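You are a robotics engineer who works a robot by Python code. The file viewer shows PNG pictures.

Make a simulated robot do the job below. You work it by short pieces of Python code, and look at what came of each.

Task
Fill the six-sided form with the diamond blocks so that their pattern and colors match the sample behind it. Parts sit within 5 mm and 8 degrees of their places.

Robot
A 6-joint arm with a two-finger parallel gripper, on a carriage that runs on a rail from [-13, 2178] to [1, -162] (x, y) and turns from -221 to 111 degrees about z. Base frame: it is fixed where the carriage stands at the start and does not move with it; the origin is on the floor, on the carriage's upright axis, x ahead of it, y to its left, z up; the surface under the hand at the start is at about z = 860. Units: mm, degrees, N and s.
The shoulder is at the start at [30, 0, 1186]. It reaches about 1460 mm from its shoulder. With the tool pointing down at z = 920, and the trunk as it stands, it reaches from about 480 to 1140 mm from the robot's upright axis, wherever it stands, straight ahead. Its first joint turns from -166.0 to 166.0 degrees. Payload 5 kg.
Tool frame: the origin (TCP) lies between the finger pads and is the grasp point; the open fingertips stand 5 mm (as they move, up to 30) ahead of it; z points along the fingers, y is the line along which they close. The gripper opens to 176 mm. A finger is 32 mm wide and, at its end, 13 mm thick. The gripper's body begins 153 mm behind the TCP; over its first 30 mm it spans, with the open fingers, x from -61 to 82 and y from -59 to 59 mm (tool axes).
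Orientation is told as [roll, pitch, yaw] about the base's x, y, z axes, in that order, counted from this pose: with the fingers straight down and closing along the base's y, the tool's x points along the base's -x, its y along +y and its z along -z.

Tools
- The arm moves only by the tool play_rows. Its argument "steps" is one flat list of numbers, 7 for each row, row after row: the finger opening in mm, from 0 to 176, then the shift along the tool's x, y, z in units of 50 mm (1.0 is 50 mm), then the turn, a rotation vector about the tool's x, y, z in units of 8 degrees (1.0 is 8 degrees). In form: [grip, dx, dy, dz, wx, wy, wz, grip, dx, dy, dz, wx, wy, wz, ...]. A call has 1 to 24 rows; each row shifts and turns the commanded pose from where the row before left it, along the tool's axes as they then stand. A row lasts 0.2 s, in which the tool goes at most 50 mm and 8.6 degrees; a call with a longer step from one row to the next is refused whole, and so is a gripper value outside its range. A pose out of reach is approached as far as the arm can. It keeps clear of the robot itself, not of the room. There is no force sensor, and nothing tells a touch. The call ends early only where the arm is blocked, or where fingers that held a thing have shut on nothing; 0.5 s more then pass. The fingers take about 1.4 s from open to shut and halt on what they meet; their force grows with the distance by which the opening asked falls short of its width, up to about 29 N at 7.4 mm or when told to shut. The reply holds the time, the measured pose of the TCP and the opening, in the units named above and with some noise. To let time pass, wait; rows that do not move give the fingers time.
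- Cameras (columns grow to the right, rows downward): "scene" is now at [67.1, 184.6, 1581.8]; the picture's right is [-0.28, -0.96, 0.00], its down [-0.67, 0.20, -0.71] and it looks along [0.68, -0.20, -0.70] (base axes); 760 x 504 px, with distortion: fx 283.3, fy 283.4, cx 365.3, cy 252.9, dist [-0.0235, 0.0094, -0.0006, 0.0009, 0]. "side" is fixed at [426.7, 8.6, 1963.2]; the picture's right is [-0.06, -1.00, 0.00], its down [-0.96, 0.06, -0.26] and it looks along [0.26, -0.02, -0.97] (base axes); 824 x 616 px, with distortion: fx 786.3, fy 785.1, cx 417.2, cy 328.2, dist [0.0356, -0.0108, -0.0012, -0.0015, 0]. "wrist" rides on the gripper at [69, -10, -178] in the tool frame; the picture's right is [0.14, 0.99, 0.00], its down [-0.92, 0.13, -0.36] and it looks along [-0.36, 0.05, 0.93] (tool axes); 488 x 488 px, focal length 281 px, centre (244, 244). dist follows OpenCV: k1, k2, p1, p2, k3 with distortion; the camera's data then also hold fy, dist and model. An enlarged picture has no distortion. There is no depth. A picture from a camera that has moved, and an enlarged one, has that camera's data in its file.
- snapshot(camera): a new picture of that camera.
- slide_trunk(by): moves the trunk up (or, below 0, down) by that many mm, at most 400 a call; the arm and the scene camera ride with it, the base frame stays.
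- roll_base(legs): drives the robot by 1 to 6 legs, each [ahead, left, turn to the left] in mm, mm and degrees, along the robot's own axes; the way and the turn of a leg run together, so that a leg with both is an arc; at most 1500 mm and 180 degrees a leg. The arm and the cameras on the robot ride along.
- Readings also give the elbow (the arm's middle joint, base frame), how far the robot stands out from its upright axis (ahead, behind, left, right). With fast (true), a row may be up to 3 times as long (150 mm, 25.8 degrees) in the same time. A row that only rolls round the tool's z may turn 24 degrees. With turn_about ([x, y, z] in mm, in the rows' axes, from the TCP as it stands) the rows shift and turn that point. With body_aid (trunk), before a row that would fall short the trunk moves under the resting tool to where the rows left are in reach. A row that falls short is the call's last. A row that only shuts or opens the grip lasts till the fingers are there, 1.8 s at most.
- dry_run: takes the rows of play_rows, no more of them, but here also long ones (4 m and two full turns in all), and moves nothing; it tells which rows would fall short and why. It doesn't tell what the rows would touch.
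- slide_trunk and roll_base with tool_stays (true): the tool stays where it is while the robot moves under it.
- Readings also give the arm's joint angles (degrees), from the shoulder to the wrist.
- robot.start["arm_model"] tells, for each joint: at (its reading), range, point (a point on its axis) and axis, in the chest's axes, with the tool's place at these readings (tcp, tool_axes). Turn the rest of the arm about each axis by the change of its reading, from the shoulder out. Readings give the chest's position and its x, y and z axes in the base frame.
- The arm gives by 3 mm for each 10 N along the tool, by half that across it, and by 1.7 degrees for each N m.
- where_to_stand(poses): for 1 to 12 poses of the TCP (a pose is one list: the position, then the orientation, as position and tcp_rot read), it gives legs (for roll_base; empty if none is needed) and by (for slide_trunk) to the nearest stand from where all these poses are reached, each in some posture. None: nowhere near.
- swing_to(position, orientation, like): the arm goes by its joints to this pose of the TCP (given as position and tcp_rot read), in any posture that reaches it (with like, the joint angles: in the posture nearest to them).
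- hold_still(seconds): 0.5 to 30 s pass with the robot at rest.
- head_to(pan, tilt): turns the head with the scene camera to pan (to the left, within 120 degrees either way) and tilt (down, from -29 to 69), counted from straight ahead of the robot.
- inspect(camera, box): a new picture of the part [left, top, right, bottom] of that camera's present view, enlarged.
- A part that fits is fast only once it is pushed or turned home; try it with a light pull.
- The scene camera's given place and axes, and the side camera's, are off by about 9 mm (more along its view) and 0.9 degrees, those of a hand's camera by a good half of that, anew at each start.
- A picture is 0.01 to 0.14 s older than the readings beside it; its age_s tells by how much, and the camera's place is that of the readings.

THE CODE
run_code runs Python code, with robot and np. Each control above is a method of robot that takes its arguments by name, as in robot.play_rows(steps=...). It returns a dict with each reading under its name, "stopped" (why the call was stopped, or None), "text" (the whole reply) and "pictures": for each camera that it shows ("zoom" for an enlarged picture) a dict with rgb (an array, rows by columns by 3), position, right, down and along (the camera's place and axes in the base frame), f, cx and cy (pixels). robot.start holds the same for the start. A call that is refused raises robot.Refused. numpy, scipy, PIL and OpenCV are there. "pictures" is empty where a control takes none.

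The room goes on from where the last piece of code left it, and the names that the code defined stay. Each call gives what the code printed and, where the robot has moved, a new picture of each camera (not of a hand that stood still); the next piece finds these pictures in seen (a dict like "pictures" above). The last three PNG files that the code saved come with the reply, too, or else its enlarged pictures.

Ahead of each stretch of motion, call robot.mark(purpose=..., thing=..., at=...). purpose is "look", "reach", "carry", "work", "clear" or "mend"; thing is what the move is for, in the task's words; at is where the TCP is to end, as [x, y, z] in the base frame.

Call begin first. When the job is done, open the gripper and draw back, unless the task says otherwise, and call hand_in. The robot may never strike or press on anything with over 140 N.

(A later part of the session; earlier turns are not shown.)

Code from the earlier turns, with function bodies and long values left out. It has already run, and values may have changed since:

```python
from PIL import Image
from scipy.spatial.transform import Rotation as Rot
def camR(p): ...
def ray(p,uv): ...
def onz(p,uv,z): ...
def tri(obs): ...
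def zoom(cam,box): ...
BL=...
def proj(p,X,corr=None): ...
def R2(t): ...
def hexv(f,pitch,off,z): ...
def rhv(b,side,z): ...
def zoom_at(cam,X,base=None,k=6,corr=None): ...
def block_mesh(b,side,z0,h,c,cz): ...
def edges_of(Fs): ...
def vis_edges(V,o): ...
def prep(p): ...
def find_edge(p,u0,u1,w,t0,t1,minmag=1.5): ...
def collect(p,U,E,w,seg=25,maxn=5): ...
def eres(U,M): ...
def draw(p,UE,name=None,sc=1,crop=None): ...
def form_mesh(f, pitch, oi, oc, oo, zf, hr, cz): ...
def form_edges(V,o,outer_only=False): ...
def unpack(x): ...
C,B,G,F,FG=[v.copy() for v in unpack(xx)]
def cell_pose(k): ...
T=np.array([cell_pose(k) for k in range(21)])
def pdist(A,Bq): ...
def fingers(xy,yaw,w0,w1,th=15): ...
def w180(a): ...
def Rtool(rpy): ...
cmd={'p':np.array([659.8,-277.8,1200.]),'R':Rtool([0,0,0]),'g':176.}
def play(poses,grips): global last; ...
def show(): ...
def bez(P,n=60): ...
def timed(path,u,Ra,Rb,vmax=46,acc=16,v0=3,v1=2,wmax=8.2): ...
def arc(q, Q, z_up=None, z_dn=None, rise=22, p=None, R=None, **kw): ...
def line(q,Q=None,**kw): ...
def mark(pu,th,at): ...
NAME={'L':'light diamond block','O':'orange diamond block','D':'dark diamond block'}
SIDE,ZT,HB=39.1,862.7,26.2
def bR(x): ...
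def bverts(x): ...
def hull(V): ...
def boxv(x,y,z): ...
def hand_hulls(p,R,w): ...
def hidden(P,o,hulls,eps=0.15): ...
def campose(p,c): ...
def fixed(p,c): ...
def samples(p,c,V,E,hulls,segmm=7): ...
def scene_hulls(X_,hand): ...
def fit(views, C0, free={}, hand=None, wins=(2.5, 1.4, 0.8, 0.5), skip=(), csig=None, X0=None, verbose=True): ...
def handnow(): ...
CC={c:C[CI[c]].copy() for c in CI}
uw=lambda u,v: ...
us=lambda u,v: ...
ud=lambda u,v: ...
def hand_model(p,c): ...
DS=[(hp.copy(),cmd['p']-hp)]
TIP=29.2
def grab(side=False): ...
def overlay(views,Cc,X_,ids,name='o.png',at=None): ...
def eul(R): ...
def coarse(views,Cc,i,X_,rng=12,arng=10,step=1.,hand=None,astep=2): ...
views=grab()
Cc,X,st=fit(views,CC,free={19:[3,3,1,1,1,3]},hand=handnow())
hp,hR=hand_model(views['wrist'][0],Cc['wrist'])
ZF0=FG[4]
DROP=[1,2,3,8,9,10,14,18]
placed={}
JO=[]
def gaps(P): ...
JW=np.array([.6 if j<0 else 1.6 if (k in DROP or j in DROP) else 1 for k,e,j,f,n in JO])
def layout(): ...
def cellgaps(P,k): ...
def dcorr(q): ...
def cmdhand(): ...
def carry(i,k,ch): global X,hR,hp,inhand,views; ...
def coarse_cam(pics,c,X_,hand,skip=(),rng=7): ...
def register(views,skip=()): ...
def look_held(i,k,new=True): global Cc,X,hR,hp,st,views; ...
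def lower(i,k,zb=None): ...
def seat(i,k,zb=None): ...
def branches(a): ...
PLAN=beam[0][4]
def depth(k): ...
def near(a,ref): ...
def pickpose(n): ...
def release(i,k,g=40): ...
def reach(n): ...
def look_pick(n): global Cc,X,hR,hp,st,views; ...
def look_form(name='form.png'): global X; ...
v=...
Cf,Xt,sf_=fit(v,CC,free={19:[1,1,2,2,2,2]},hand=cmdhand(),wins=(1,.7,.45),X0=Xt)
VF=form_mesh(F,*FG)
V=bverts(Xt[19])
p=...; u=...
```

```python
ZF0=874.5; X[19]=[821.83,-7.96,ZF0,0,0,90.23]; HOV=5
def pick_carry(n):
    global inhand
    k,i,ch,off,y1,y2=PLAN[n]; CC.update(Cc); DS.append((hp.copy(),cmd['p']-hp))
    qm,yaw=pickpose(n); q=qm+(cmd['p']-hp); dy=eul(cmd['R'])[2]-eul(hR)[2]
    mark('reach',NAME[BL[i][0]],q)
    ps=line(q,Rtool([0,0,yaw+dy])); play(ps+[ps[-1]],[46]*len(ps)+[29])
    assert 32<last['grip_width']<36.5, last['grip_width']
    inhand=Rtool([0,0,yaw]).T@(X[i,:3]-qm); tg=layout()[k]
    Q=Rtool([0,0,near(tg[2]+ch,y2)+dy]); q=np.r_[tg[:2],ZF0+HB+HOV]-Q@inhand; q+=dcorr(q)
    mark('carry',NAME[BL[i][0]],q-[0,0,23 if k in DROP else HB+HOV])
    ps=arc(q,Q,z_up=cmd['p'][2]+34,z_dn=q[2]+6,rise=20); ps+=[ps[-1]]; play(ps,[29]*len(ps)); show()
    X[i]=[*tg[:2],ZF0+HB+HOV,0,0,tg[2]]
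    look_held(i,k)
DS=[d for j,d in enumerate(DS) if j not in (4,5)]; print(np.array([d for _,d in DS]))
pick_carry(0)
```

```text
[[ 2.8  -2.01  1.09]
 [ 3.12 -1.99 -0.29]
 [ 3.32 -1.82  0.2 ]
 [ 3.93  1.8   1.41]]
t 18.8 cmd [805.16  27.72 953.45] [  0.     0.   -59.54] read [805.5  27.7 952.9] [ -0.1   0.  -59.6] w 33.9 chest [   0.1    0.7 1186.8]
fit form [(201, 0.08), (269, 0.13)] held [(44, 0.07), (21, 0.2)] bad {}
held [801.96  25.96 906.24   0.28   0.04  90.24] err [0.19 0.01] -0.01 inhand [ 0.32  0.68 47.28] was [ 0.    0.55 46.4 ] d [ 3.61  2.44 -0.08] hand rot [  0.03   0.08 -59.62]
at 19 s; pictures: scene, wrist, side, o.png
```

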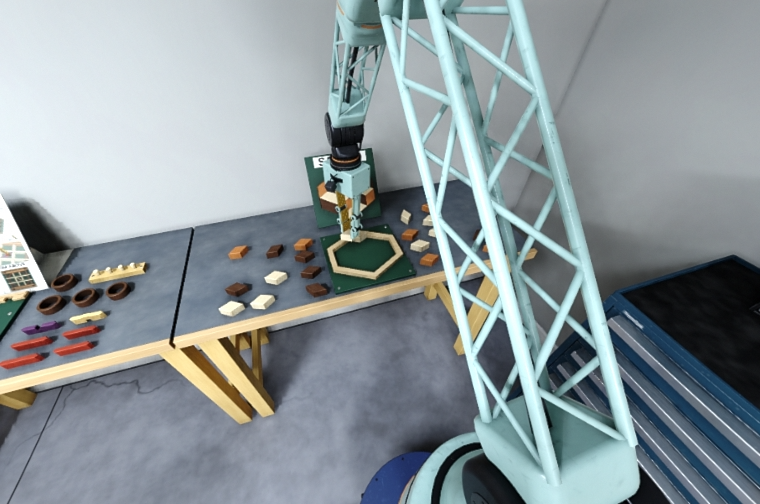

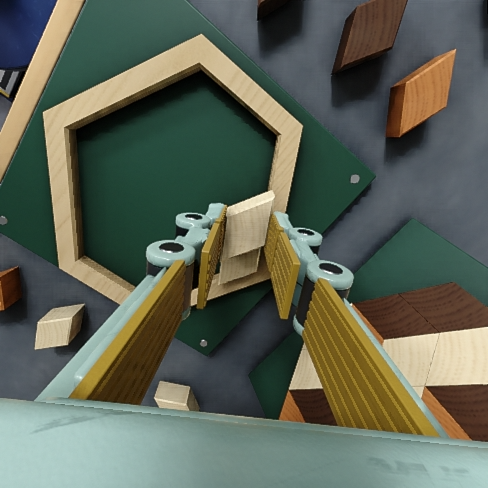

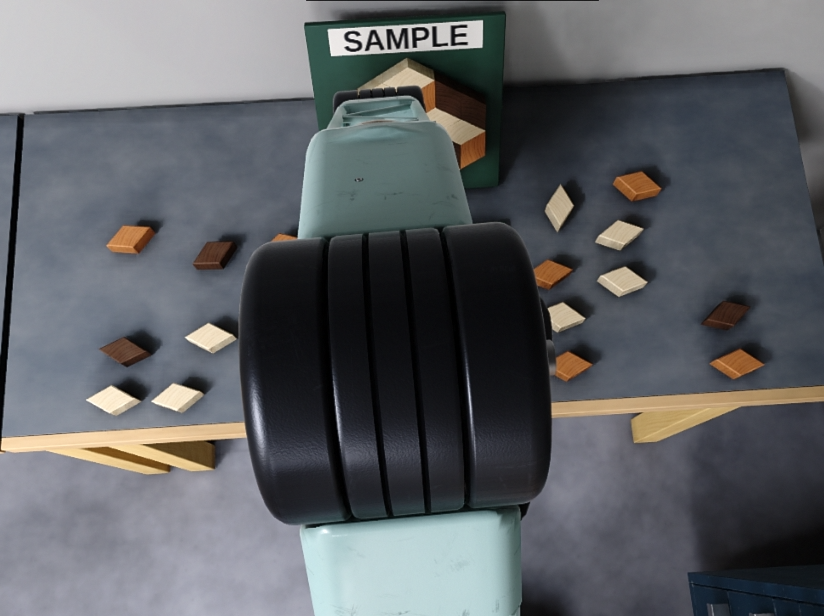

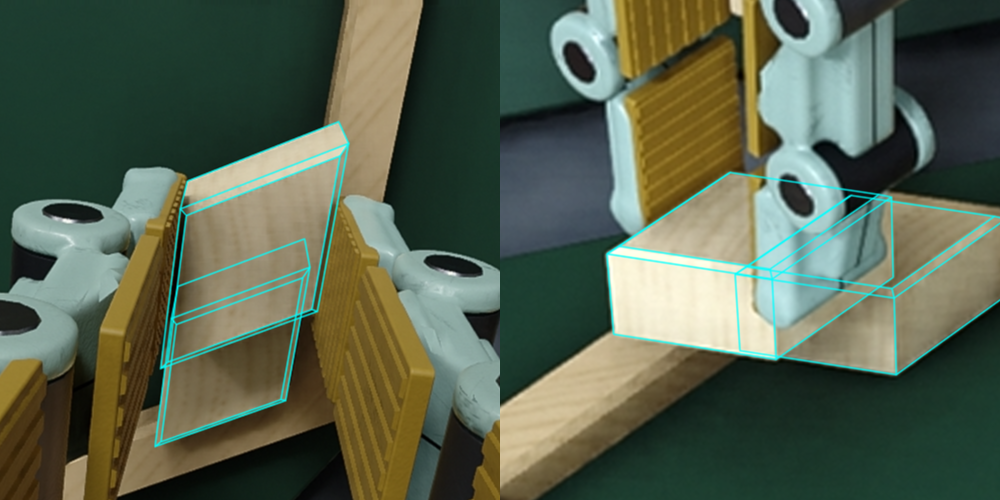

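```python
BIAS=np.zeros(3)
def lower(i,k,zb=None):
    global d_hover
    CC.update(Cc); d_hover=cmd['p']-hp; DS.append((hp.copy(),d_hover))
    tg=layout()[k]; zb=ZF0+.1 if zb is None else zb
    tl=-X[i,3:5] if np.linalg.norm(X[i,3:5])>.9 else np.zeros(2)
    dR=Rot.from_rotvec(np.radians([*tl,w180(tg[2]-X[i,5])])).as_matrix()
    q=cmd['p']+(np.r_[tg[:2],zb]-dR@(X[i,:3]-hp)-hp)*1.007+BIAS; Q=dR@cmd['R']
    mark('carry',NAME[BL[i][0]],q); z0=cmd['p'][2]
    zs=[z0-1.5,z0-4,z0-8]; n=int(np.ceil((zs[-1]-q[2]-1.5)/7.5)); zs+=list(np.linspace(zs[-1],q[2]+1.5,n+1)[1:])+[q[2],q[2]]
    play([(np.r_[q[:2],z],Q) for z in zs],[cmd['g']]*len(zs)); show()
    X[i]=[*tg[:2],zb,0,0,tg[2]]
def off_by(i,k):
    tg=layout()[k]; return np.linalg.norm(X[i,:2]-tg[:2]),abs(w180(X[i,5]-tg[2]))
def set_down(n,tol=.35):
    global inhand
    k,i=PLAN[n][:2]; inhand=hR.T@(X[i,:3]-hp); lower(i,k); look_held(i,k); print('drift',cmd['p']-hp-d_hover)
    e,a_=off_by(i,k); good=st[i][0][1]<.3 and abs(X[i,2]-ZF0)<2 and np.linalg.norm(X[i,3:5])<1.5
    if not good or e>2: return False
    if e>tol or a_>.5:
        seat(i,k); tg=layout()[k]; X[i,[0,1,5]]=tg
    release(i,k); return True
if set_down(0): ok=reach(1); look_form()
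```

```text
t 20.5 cmd [804.97  27.71 921.59] [  0.     0.   -59.53] read [804.6  28.3 922.5] [ -0.1   0.  -59.6] w 33.9 chest [   0.3    0.7 1186.8]
fit form [(185, 0.09), (275, 0.14)] held [(45, 0.07), (22, 0.13)] bad {}
held [801.44  26.37 874.8    0.04   0.11  90.19] err [-0.07  0.03] 0.16 inhand [ 0.22  0.63 47.48] was [ 0.32  0.68 47.28] d [ 3.93  1.89 -0.7 ] hand rot [ -0.01   0.06 -59.57]
drift [ 0.32 -0.55 -0.62]
t 23.4 cmd [791.03 196.2  931.1 ] [  0.     0.   -62.35] read [791.9 197.  931.2] [  0.2   0.  -62.1] w 46.4 chest [   0.3    0.6 1186.8]
pick 4 [(46, 0.11), (30, 0.08)] ok True moved [ 0.03 -0.03 -0.08] hand err [ 0.38  0.67 21.89] d [3.44 2.17 0.11] rot [  0.22  -0.05 -62.09] bad {10: [(45, 0.6), (45, 0.98)], 19: [(0, 0), (33, 0.71)]}
 cell 12 [(100, 0.08), (45, 0.24)] vs nominal [ 0.2  -0.32] 0.5 moved [-0.17 -0.96  1.48]
 cell 13 [(106, 0.14), (54, 0.23)] vs nominal [ 0.36 -0.04] -0.07 moved [ 0.08 -0.08 -0.04]
 min open gap 0.26
at 23 s; pictures: scene, wrist, side, o.png, form.png
```

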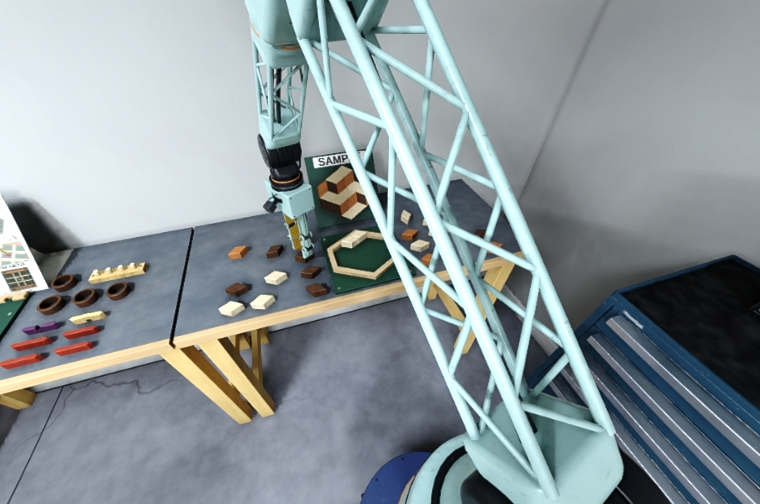

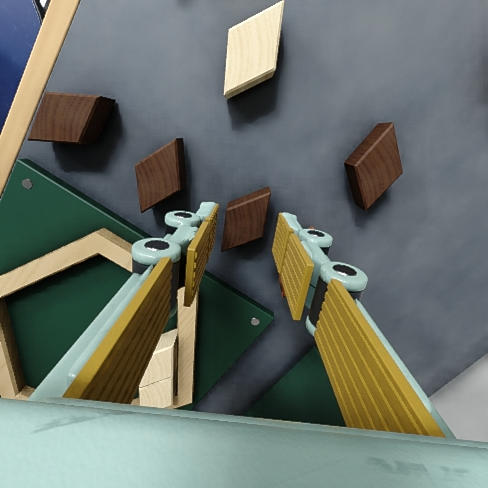

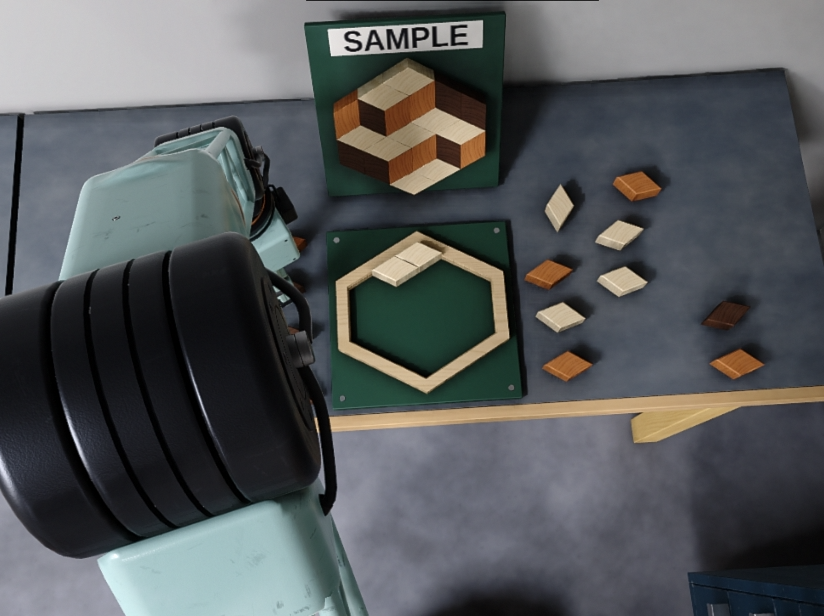

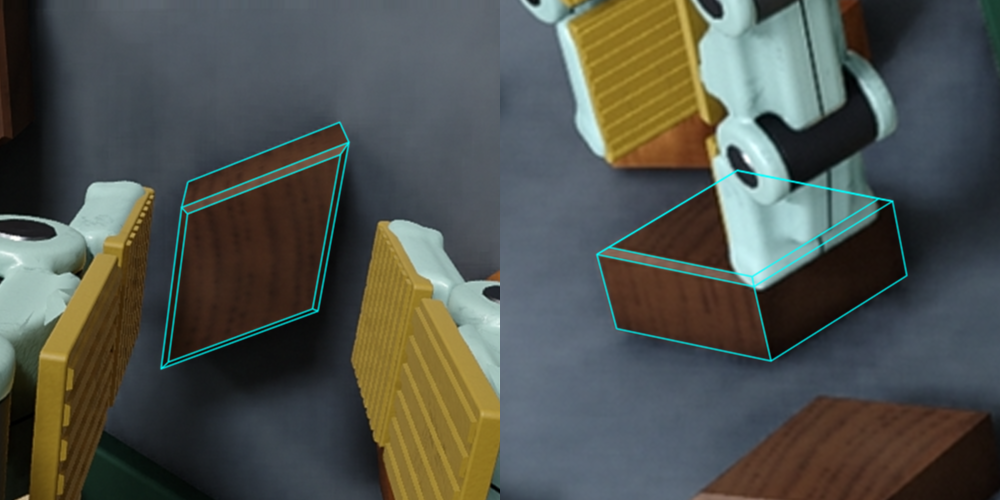

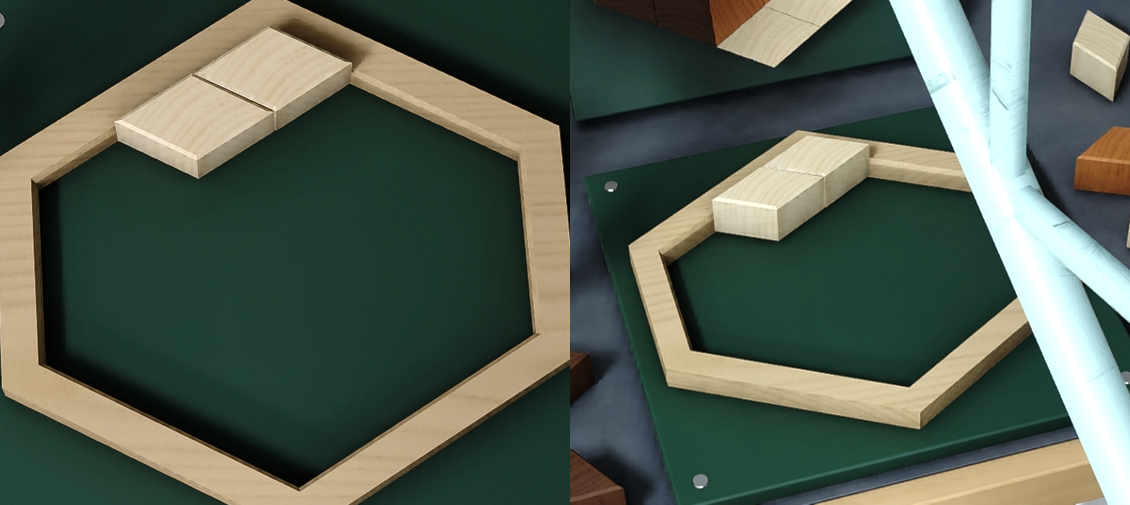

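```python
Cc,X,st=fit(views,Cc,free={10:[3,3,0,0,0,3]},hand=(hp,hR,46),wins=(3,2,1.2,.7,.5)); print(X[10],B[10])
def look_held(i,k,new=True):
    global views,X,hp,hR,Cc,st
    if new: views=grab()
    Cc=register(views,(i,))
    hp,hR=hand_model(views['wrist'][0],Cc['wrist']); X[i,:3]=hp+hR@inhand; X[i,3:5]=0
    Cc,X,st=fit(views,Cc,free={i:[3,3,3,3,3,3]},hand=(hp,hR,last['grip_width']),wins=(1.2,.8,.5),verbose=False)
    hp,hR=hand_model(views['wrist'][0],Cc['wrist']); tg=layout()[k]
    print('fit form',st.get(-1),'held',st.get(i),'bad',{j:v for j,v in st.items() if any(n>12 and m>.45 for n,m in v)})
    print('held',X[i],'err',X[i,:2]-tg[:2],round(w180(X[i,5]-tg[2]),2),'inhand',hR.T@(X[i,:3]-hp),'was',inhand,'d',cmd['p']-hp)
    overlay(views,Cc,X,[i]+[j for j in placed.values() if np.linalg.norm(X[j,:2]-X[i,:2])<45])
def held_ok(n):
    k,i=PLAN[n][:2]; return st[-1][0][1]<.25 and st[i][0][0]>25 and st[i][0][1]<.25 and off_by(i,k)[0]<5 and np.linalg.norm(X[i,3:5])<2
def cycle(n):
    global ok
    assert ok; pick_carry(n); ok=False
    if held_ok(n) and set_down(n): ok=reach(n+1); look_form()
cycle(1)
```

```text
fit ['wrist', 'scene'] {-1: [(9, 0.09), (114, 0.1)], 10: [(51, 0.12), (45, 0.12)]}
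[633.54 180.06 862.7    0.     0.    61.88] [632.7  179.51  61.29]
t 27.8 cmd [794.84 -58.5  952.99] [   0.      0.   -120.07] read [794.4 -57.4 953.1] [   0.2    0.2 -120.2] w 33.9 chest [   0.3    0.7 1186.8]
fit form [(204, 0.13), (214, 0.12)] held [(44, 0.08), (8, 0.26)] bad {}
held [791.05 -59.06 904.83   0.23   0.18  29.6 ] err [-0.55  1.13] -0.59 inhand [-0.05  0.48 47.58] was [ 0.    0.55 46.4 ] d [4.43 0.32 0.59]
t 29.5 cmd [795.39 -59.65 922.55] [   0.      0.   -119.48] read [797.7 -57.8 923.7] [   0.2    0.2 -119.6] w 33.9 chest [   0.3    0.7 1186.8]
fit form [(184, 0.13), (248, 0.13)] held [(41, 0.08), (7, 0.2)] bad {}
held [792.25 -59.25 875.54   0.13  -0.28  30.25] err [0.66 0.94] 0.06 inhand [-0.02  0.71 47.72] was [-0.05  0.48 47.58] d [ 3.95 -0.72 -0.71]
drift [-0.48 -1.04 -1.3 ]
t 30.0 cmd [794.73 -60.58 921.71] [   0.      0.   -119.48] read [795.3 -59.7 921.5] [   0.2    0.2 -119.6] w 33.9 chest [   0.3    0.6 1186.8]
t 32.8 cmd [ 790.23 -197.16  931.2 ] [   0.      0.   -117.05] read [ 791.8 -197.2  930.4] [  -0.1    0.3 -117.1] w 46.4 chest [   0.4    0.6 1186.8]
pick 14 [(47, 0.08), (19, 0.15)] ok True moved [-0.02  0.03 -0.02] hand err [-0.25 -0.46 23.45] d [ 4.11 -0.24 -1.34] rot [  -0.08    0.48 -117.17] bad {}
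 cell 4 [(109, 0.08), (49, 0.14)] vs nominal [ 0.03 -0.5 ] -0.03 moved [ 0.01 -0.07  0.01]
 min open gap 0.25
at 33 s; pictures: scene, wrist, side, o.png, form.png
```

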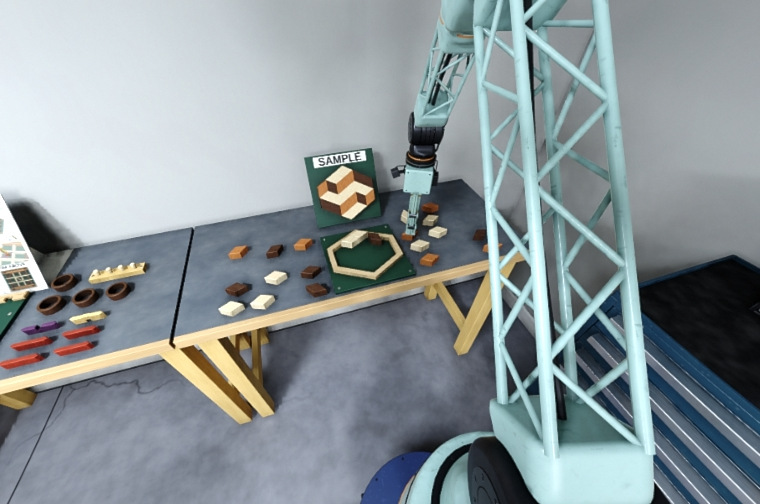

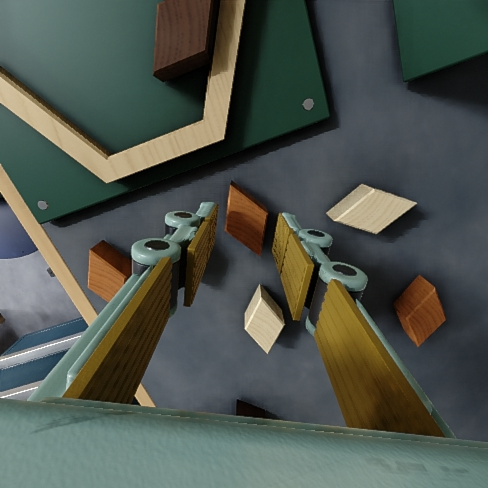

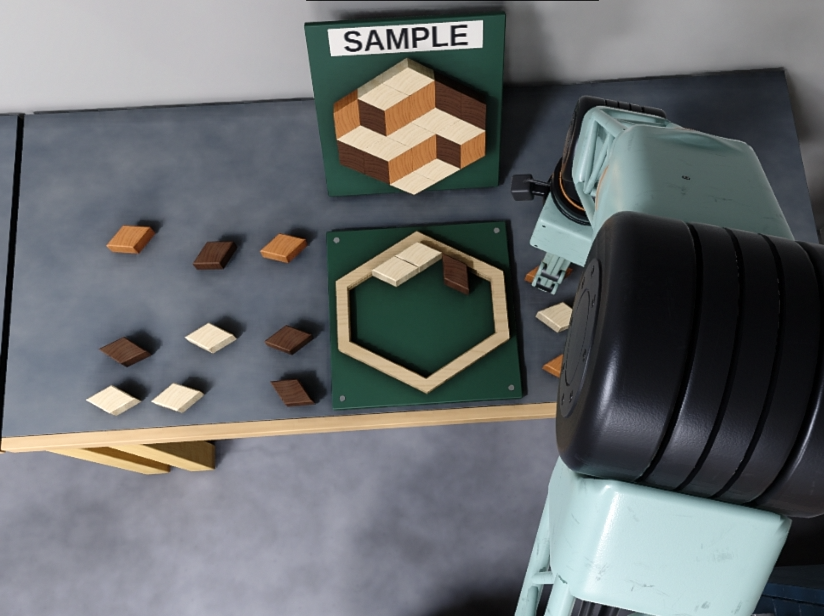

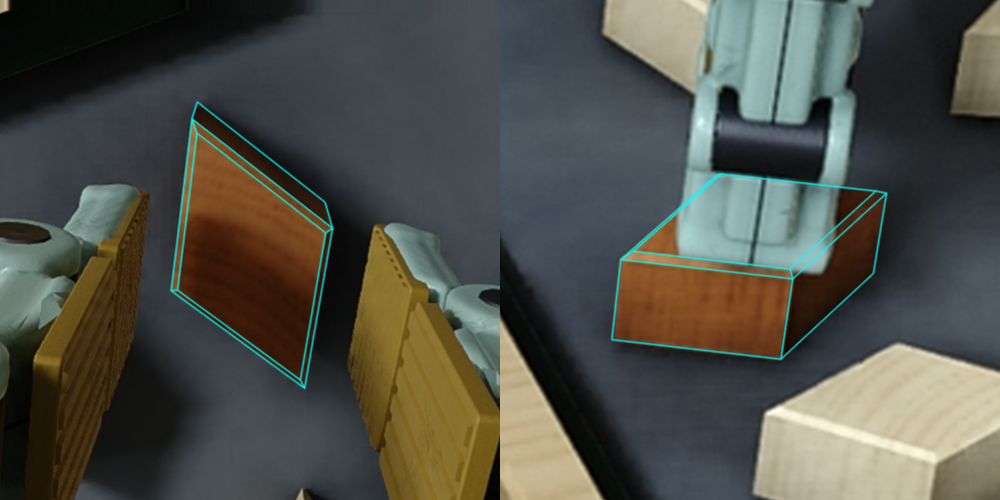

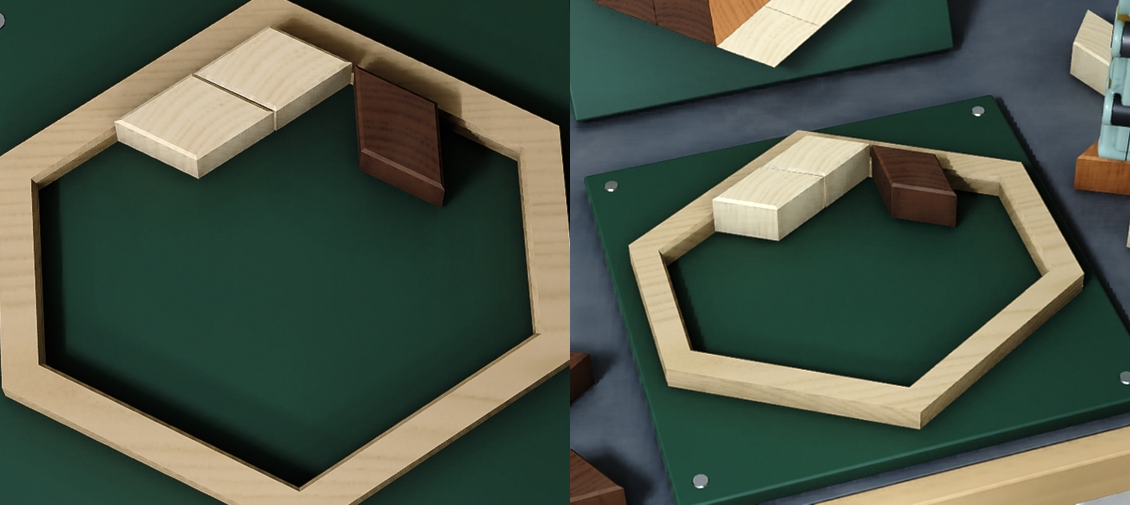

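```python
BIAS=np.array([0,-.35,-.8]); cycle(2)
```

```text
t 37.5 cmd [774.45  79.72 952.17] [  0.     0.   -59.65] read [774.1  80.6 951.7] [  0.    0.2 -59.6] w 34.0 chest [   0.3    0.7 1186.8]
fit form [(125, 0.13), (225, 0.16)] held [(41, 0.08), (21, 0.16)] bad {}
held [771.04  78.95 907.85   0.19   0.83 -29.62] err [-0.31  0.78] 0.15 inhand [ 0.4   0.47 44.95] was [-0.    0.55 46.4 ] d [ 3.46  1.42 -0.63]
t 39.4 cmd [774.77  78.58 917.89] [  0.     0.   -59.81] read [775.3  79.2 919.2] [  0.1   0.2 -59.6] w 34.0 chest [   0.2    0.7 1186.9]
fit form [(112, 0.13), (223, 0.17)] held [(35, 0.1), (14, 0.1)] bad {}
held [771.74  78.   874.38  -0.13   0.16 -29.71] err [ 0.39 -0.17] 0.07 inhand [ 0.    0.54 45.14] was [ 0.4   0.47 44.95] d [ 3.46  1.11 -1.63]
drift [ 0.   -0.32 -1.  ]
t 39.9 cmd [774.38  78.74 918.21] [  0.     0.   -59.81] read [775.3  79.2 919.2] [  0.1   0.2 -59.6] w 34.0 chest [   0.1    0.7 1186.8]
t 43.4 cmd [849.09 292.2  931.25] [  0.     0.   -31.88] read [850.1 293.9 930.6] [ -0.1  -0.3 -32.1] w 46.4 chest [   0.1    0.6 1186.8]
pick 2 [(48, 0.09), (37, 0.15)] ok True moved [-0.03 -0.03  0.03] hand err [ 1.35  0.72 21.7 ] d [2.27 2.08 0.44] rot [ -0.13  -0.13 -32.12] bad {}
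 cell 0 [(83, 0.09), (47, 0.2)] vs nominal [0.57 0.26] 0.08 moved [ 0.37 -0.06  0.09]
 min open gap 0.25
at 43 s; pictures: scene, wrist, side, o.png, form.png
```

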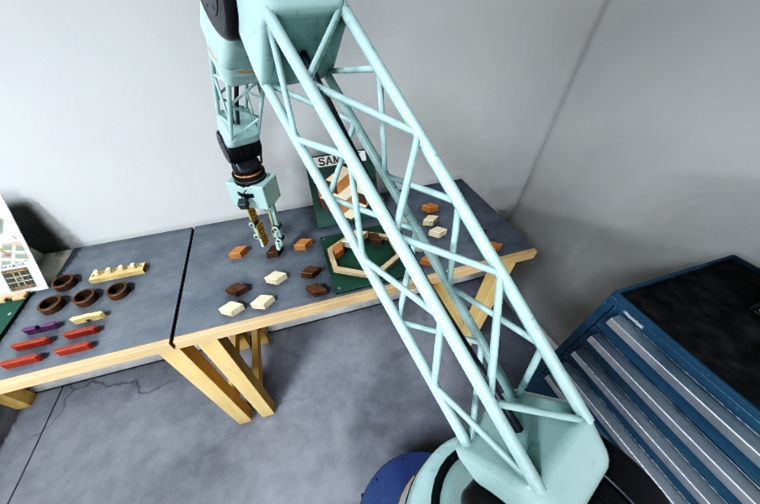

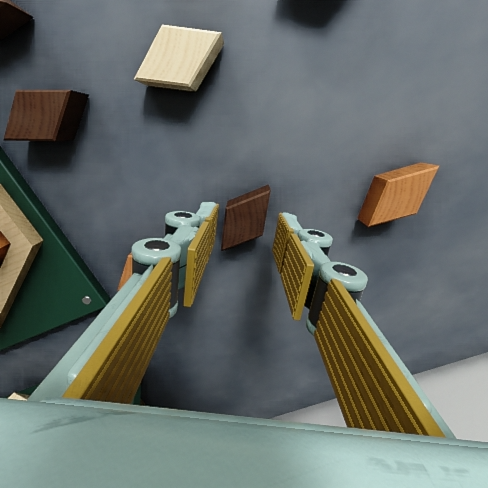

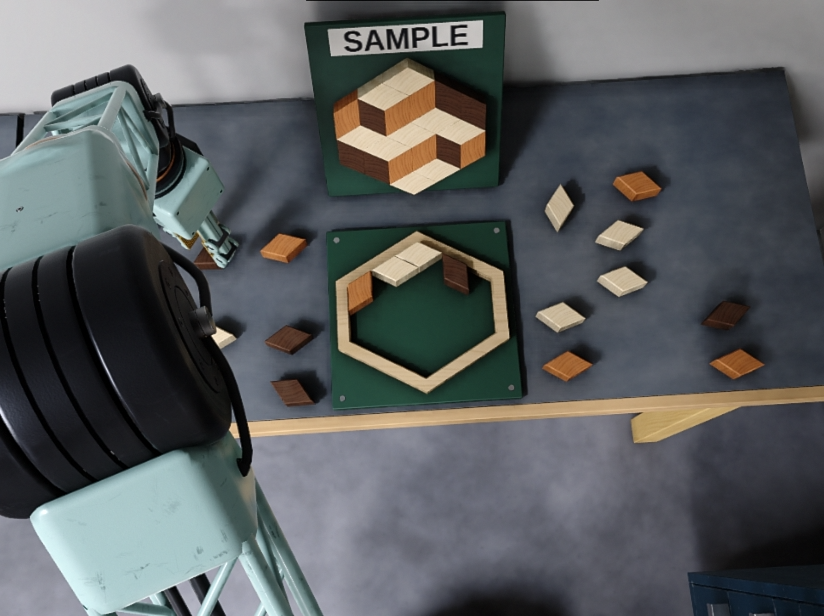

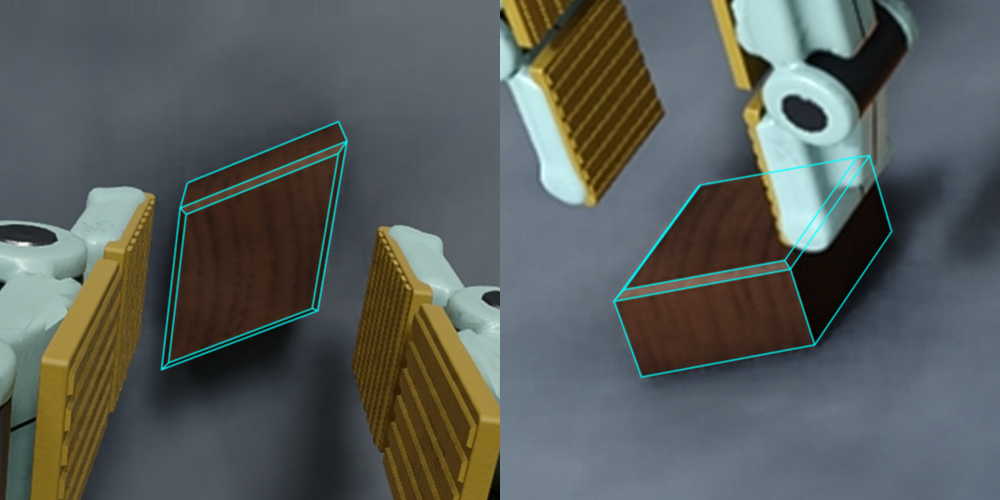

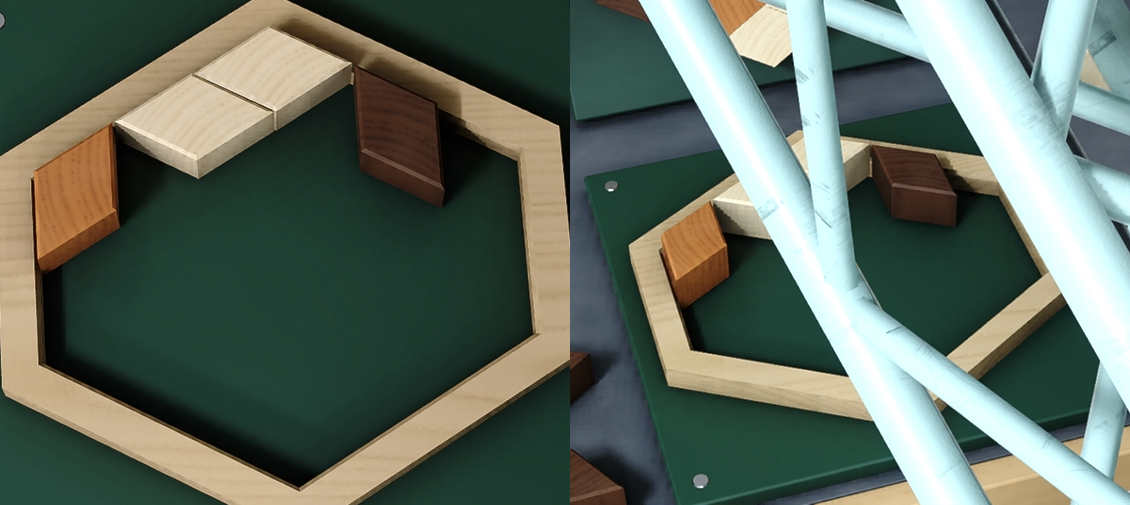

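```python
def room(k,i):
    placed[k]=i; g=gaps(layout())
    r=min([gg.min()/w for (a_,e,j,f,n),gg,w in zip(JO,g,JW) if k in (a_,j) and (a_ not in placed or (j>=0 and j not in placed))],default=1)
    del placed[k]; return r
def set_down(n):
    global inhand
    k,i=PLAN[n][:2]; inhand=hR.T@(X[i,:3]-hp); lower(i,k); look_held(i,k)
    e,a_=off_by(i,k); good=st[i][0][1]<.3 and abs(X[i,2]-ZF0)<2.5 and np.linalg.norm(X[i,3:5])<1.5; r=room(k,i)
    print('drift',cmd['p']-hp-d_hover,'room',round(r,2))
    if not good or e>2: return False
    if r<.25 or X[i,2]-ZF0>1.3:
        seat(i,k,ZF0); tg=layout()[k]; X[i,[0,1,5]]=tg
    release(i,k); return True
cycle(3)
```

```text
t 48.3 cmd [776.43 -94.94 951.9 ] [ 0.    0.   60.44] read [777.2 -93.1 951.2] [ 0.1  0.3 60.2] w 34.3 chest [   0.2    0.7 1186.8]
fit form [(132, 0.06), (196, 0.12)] held [(45, 0.1), (10, 0.08)] bad {}
held [773.61 -92.07 903.69  -0.25   0.66  30.56] err [1.62 2.55] 0.36 inhand [-0.5   0.77 47.9 ] was [-0.    0.55 46.4 ] d [ 2.08 -2.16  0.3 ]
t 50.0 cmd [774.8  -97.86 921.8 ] [ 0.    0.   60.09] read [774.3 -97.3 921.6] [-0.1 -0.2 59.8] w 34.3 chest [   0.3    0.8 1186.8]
fit form [(133, 0.07), (217, 0.12)] held [(37, 0.23), (6, 0.39)] bad {4: [(20, 0.55), (29, 0.14)]}
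held [771.14 -94.74 874.64   0.36   0.45  30.11] err [-0.86 -0.11] -0.1 inhand [-0.52  1.   47.57] was [-0.5   0.77 47.9 ] d [ 3.24 -2.11 -0.4 ]
drift [ 1.15  0.05 -0.71] room 0.37
t 52.9 cmd [ 887.79 -226.8   929.36] [ 0.    0.   23.71] read [ 887.1 -226.2  929.1] [ 0.3  0.  23.8] w 46.5 chest [   0.3    0.7 1186.8]
pick 11 [(49, 0.09), (19, 0.14)] ok True moved [-0.03 -0.01  0.04] hand err [ 0.31  0.06 19.22] d [ 4.3  -0.07  1.04] rot [ 0.37  0.09 23.72] bad {2: [(33, 0.56), (42, 0.23)], 4: [(21, 1.19), (49, 0.19)]}
 cell 4 [(110, 0.11), (49, 0.14)] vs nominal [ 0.43 -0.63] 0.11 moved [ 0.4  -0.13  0.14]
 cell 5 [(78, 0.1), (41, 0.2)] vs nominal [-0.41 -0.66] -0.31 moved [ 0.29 -0.19 -0.19]
 min open gap 0.25
at 53 s; pictures: scene, wrist, side, o.png, form.png
```

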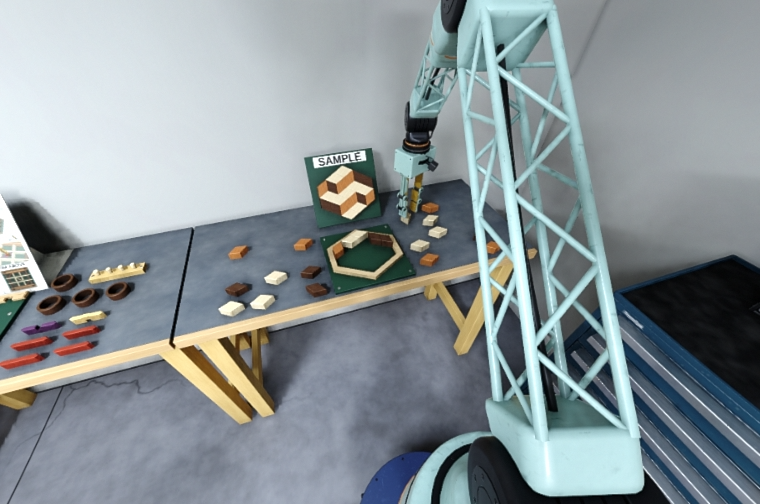

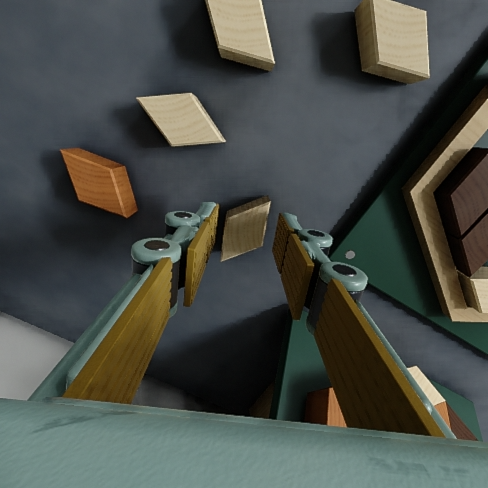

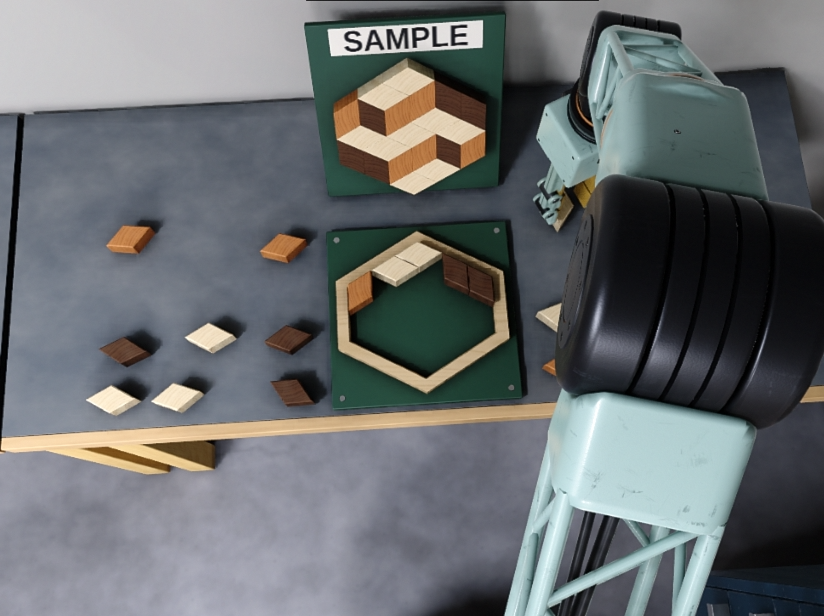

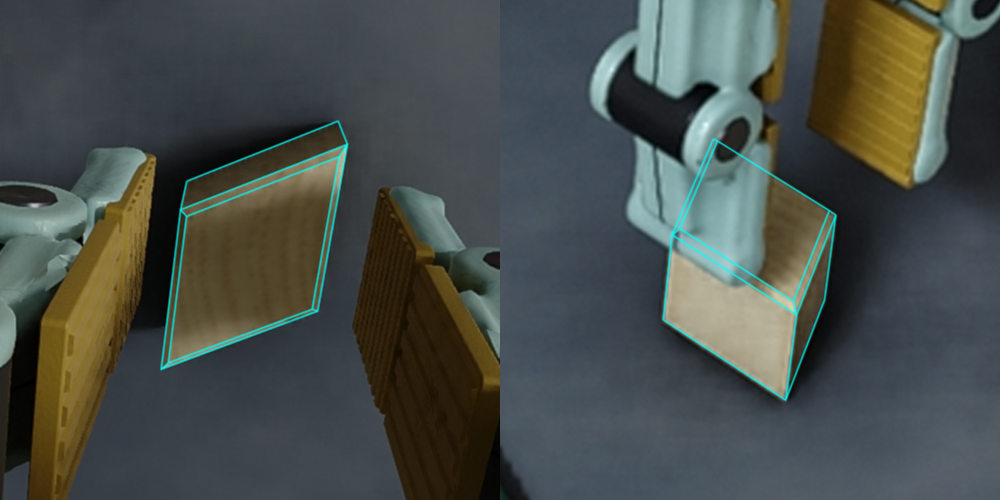

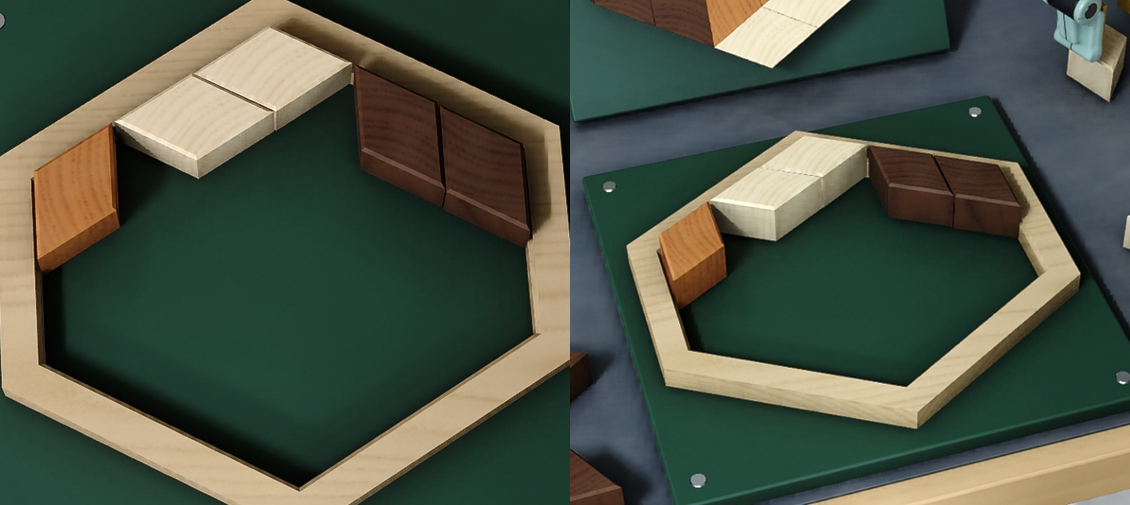

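```python
PLAN=[(k,i,ch,off*8.7/8,y1,y2) for k,i,ch,off,y1,y2 in PLAN]
def finger_clear(n):
    k,i=PLAN[n][:2]; tg=layout()[k]; fs=fingers(hp[:2]+tg[:2]-X[i,:2],eul(hR)[2],34,41,th=17)
    return min(pdist(f,bverts(X[j])[:4,:2]) for f in fs for j in placed.values())
def cycle(n):
    global ok
    assert ok; pick_carry(n); ok=False; fc=finger_clear(n); print('finger clearance',round(fc,1))
    if held_ok(n) and fc>1 and set_down(n): ok=reach(n+1); look_form()
cycle(4)
```

```text
t 57.8 cmd [760.33 -36.33 951.73] [  0.     0.   -59.49] read [761.5 -36.1 950.9] [ -0.1  -0.1 -59.3] w 34.0 chest [   0.3    0.7 1186.8]
fit form [(172, 0.07), (209, 0.14)] held [(44, 0.1), (18, 0.1)] bad {}
held [760.52 -44.59 902.92   0.15   0.36  90.4 ] err [-1.38 -1.27] -0.11 inhand [-7.95  0.56 47.86] was [-8.7   0.55 46.4 ] d [4.34 1.66 0.96]
finger clearance 2.4
t 59.5 cmd [761.7  -35.41 922.41] [  0.     0.   -59.38] read [759.6 -33.8 923.2] [ -0.1  -0.1 -59.3] w 34.0 chest [   0.2    0.8 1186.9]
fit form [(169, 0.12), (210, 0.16)] held [(44, 0.09), (18, 0.09)] bad {}
held [761.56 -42.62 874.67   0.07   0.11  90.49] err [-0.34  0.71] -0.02 inhand [-7.99  0.63 47.75] was [-7.95  0.56 47.86] d [4.78 0.54 0.01]
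drift [ 0.44 -1.11 -0.95] room 0.37
t 62.7 cmd [ 845.28 -308.12  931.71] [  0.     0.   -53.75] read [ 847.1 -308.2  932.9] [ -0.1   0.4 -53.8] w 46.6 chest [   0.4    0.6 1186.8]
pick 13 [(47, 0.15), (36, 0.18)] ok True moved [-0.04  0.02 -0.04] hand err [ 1.23 -1.87 22.43] d [2.96 1.14 0.17] rot [ -0.08   0.54 -53.81] bad {}
 cell 17 [(183, 0.13), (53, 0.22)] vs nominal [ 0.1  -0.22] 0.27 moved [ 0.23 -0.28 -0.  ]
 min open gap 0.25
at 63 s; pictures: scene, wrist, side, o.png, form.png
```

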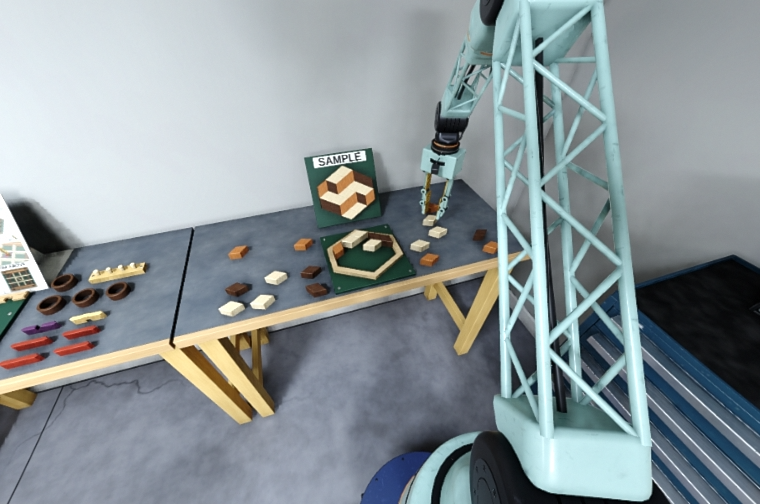

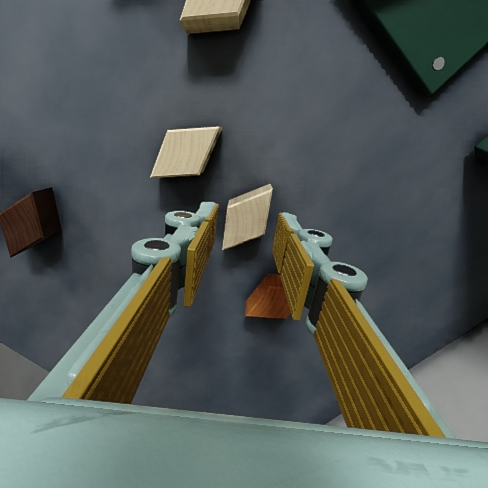

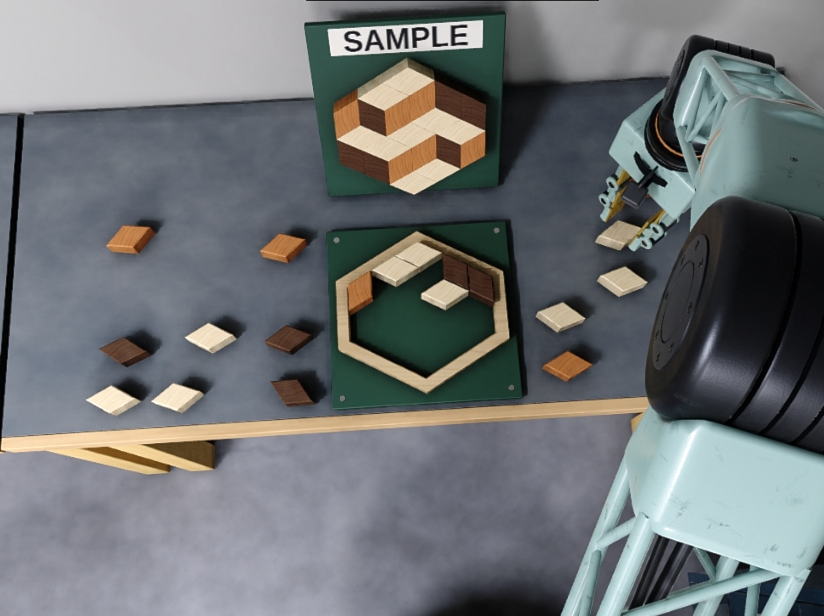

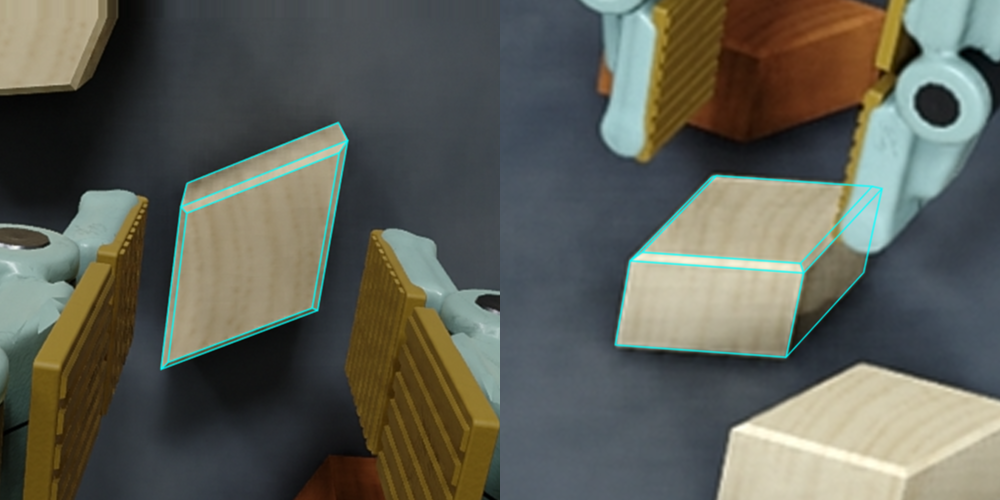

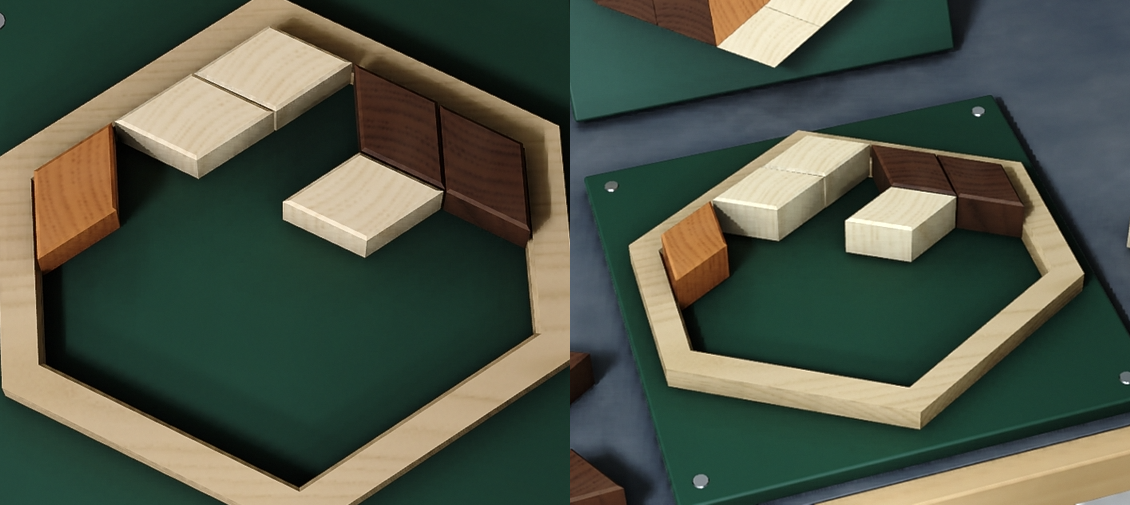

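```python
def setplan(n,**kw):
    d=dict(zip(['k','i','ch','off','y1','y2'],PLAN[n])); d.update(kw); PLAN[n]=tuple(d.values())
setplan(5,off=-8.7); setplan(11,off=-8.7)
done=list(placed); P=layout()
for n in range(5,12):
    k,i,ch,off,y1,y2=PLAN[n]; yaw=w180(P[k,2]+ch)
    print(PLAN[n],min((round(pdist(f,rhv(P[j],SIDE,0)[:,:2]),1),j) for f in fingers(P[k,:2]+R2(yaw)@[off,0],yaw,34,41,17) for j in done)); done.append(k)
BIAS=np.array([.3,-.5,-.8]); cycle(5)
```

```text
(16, 13, 30, -8.7, -54, -60) (np.float64(3.3), 17)
(6, 10, 30, 0.0, -89, -120) (np.float64(2.7), 0)
(11, 18, -30, 0.0, -123, -60) (np.float64(2.1), 5)
(7, 7, 30, 0.0, -54, -120) (np.float64(-0.1), 6)
(15, 8, 30, 8.7, -62, -60) (np.float64(0.4), 16)
(19, 5, 30, 0.0, -60, -60) (np.float64(14.7), 16)
(20, 16, 30, -8.7, -71, -60) (np.float64(-5.0), 7)
t 67.4 cmd [740.48  -0.34 951.9 ] [  0.    0.  -59.5] read [740.9   1.8 949.2] [ -0.1   0.3 -59.6] w 33.9 chest [   0.3    0.7 1186.8]
fit form [(136, 0.07), (208, 0.16)] held [(42, 0.07), (16, 0.16)] bad {}
held [742.19  -8.19 903.86   0.43   0.31  90.52] err [0.5 0.2] 0.07 inhand [-9.65  0.65 46.12] was [-8.7   0.55 46.4 ] d [3.55 0.11 1.85]
finger clearance 3.9
t 69.1 cmd [740.29  -1.03 921.63] [  0.     0.   -59.57] read [740.    0.3 920.7] [  0.2  -0.1 -59.6] w 33.9 chest [   0.4    0.7 1186.8]
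fit form [(129, 0.07), (207, 0.14)] held [(39, 0.08), (16, 0.11)] bad {}
held [742.92  -9.38 875.04   0.28  -0.25  90.49] err [ 1.23 -0.99] 0.04 inhand [-9.68  0.67 46.2 ] was [-9.65  0.65 46.12] d [3.08 0.48 0.39]
drift [-0.47  0.37 -1.46] room 0.22
t 69.6 cmd [739.06  -0.04 921.09] [  0.     0.   -59.57] read [739.2   0.9 920.9] [  0.3  -0.2 -59.6] w 33.9 chest [   0.4    0.7 1186.8]
t 72.6 cmd [636.03 181.34 930.9 ] [  0.     0.   -88.12] read [636.  182.1 929.4] [  0.1  -0.3 -88. ] w 46.4 chest [   0.1    0.8 1186.8]
pick 10 [(48, 0.07), (14, 0.08)] ok True moved [-0.03  0.07  0.02] hand err [ 0.09 -0.79 21.23] d [2.98 2.02 0.57] rot [  0.12  -0.34 -88.03] bad {}
 cell 4 [(84, 0.14), (38, 0.44)] vs nominal [ 0.48 -0.63] 0.15 moved [ 0.06 -0.01  0.08]
 cell 17 [(130, 0.2), (40, 0.34)] vs nominal [0.19 0.88] 0.07 moved [ 0.09  1.1  -0.19]
 cell 16 [(224, 0.16), (51, 0.23)] vs nominal [-0.4  -0.92] 0.27 moved [-0.4  -0.86  0.05]
 min open gap 0.13
at 73 s; pictures: scene, wrist, side, o.png, form.png
```

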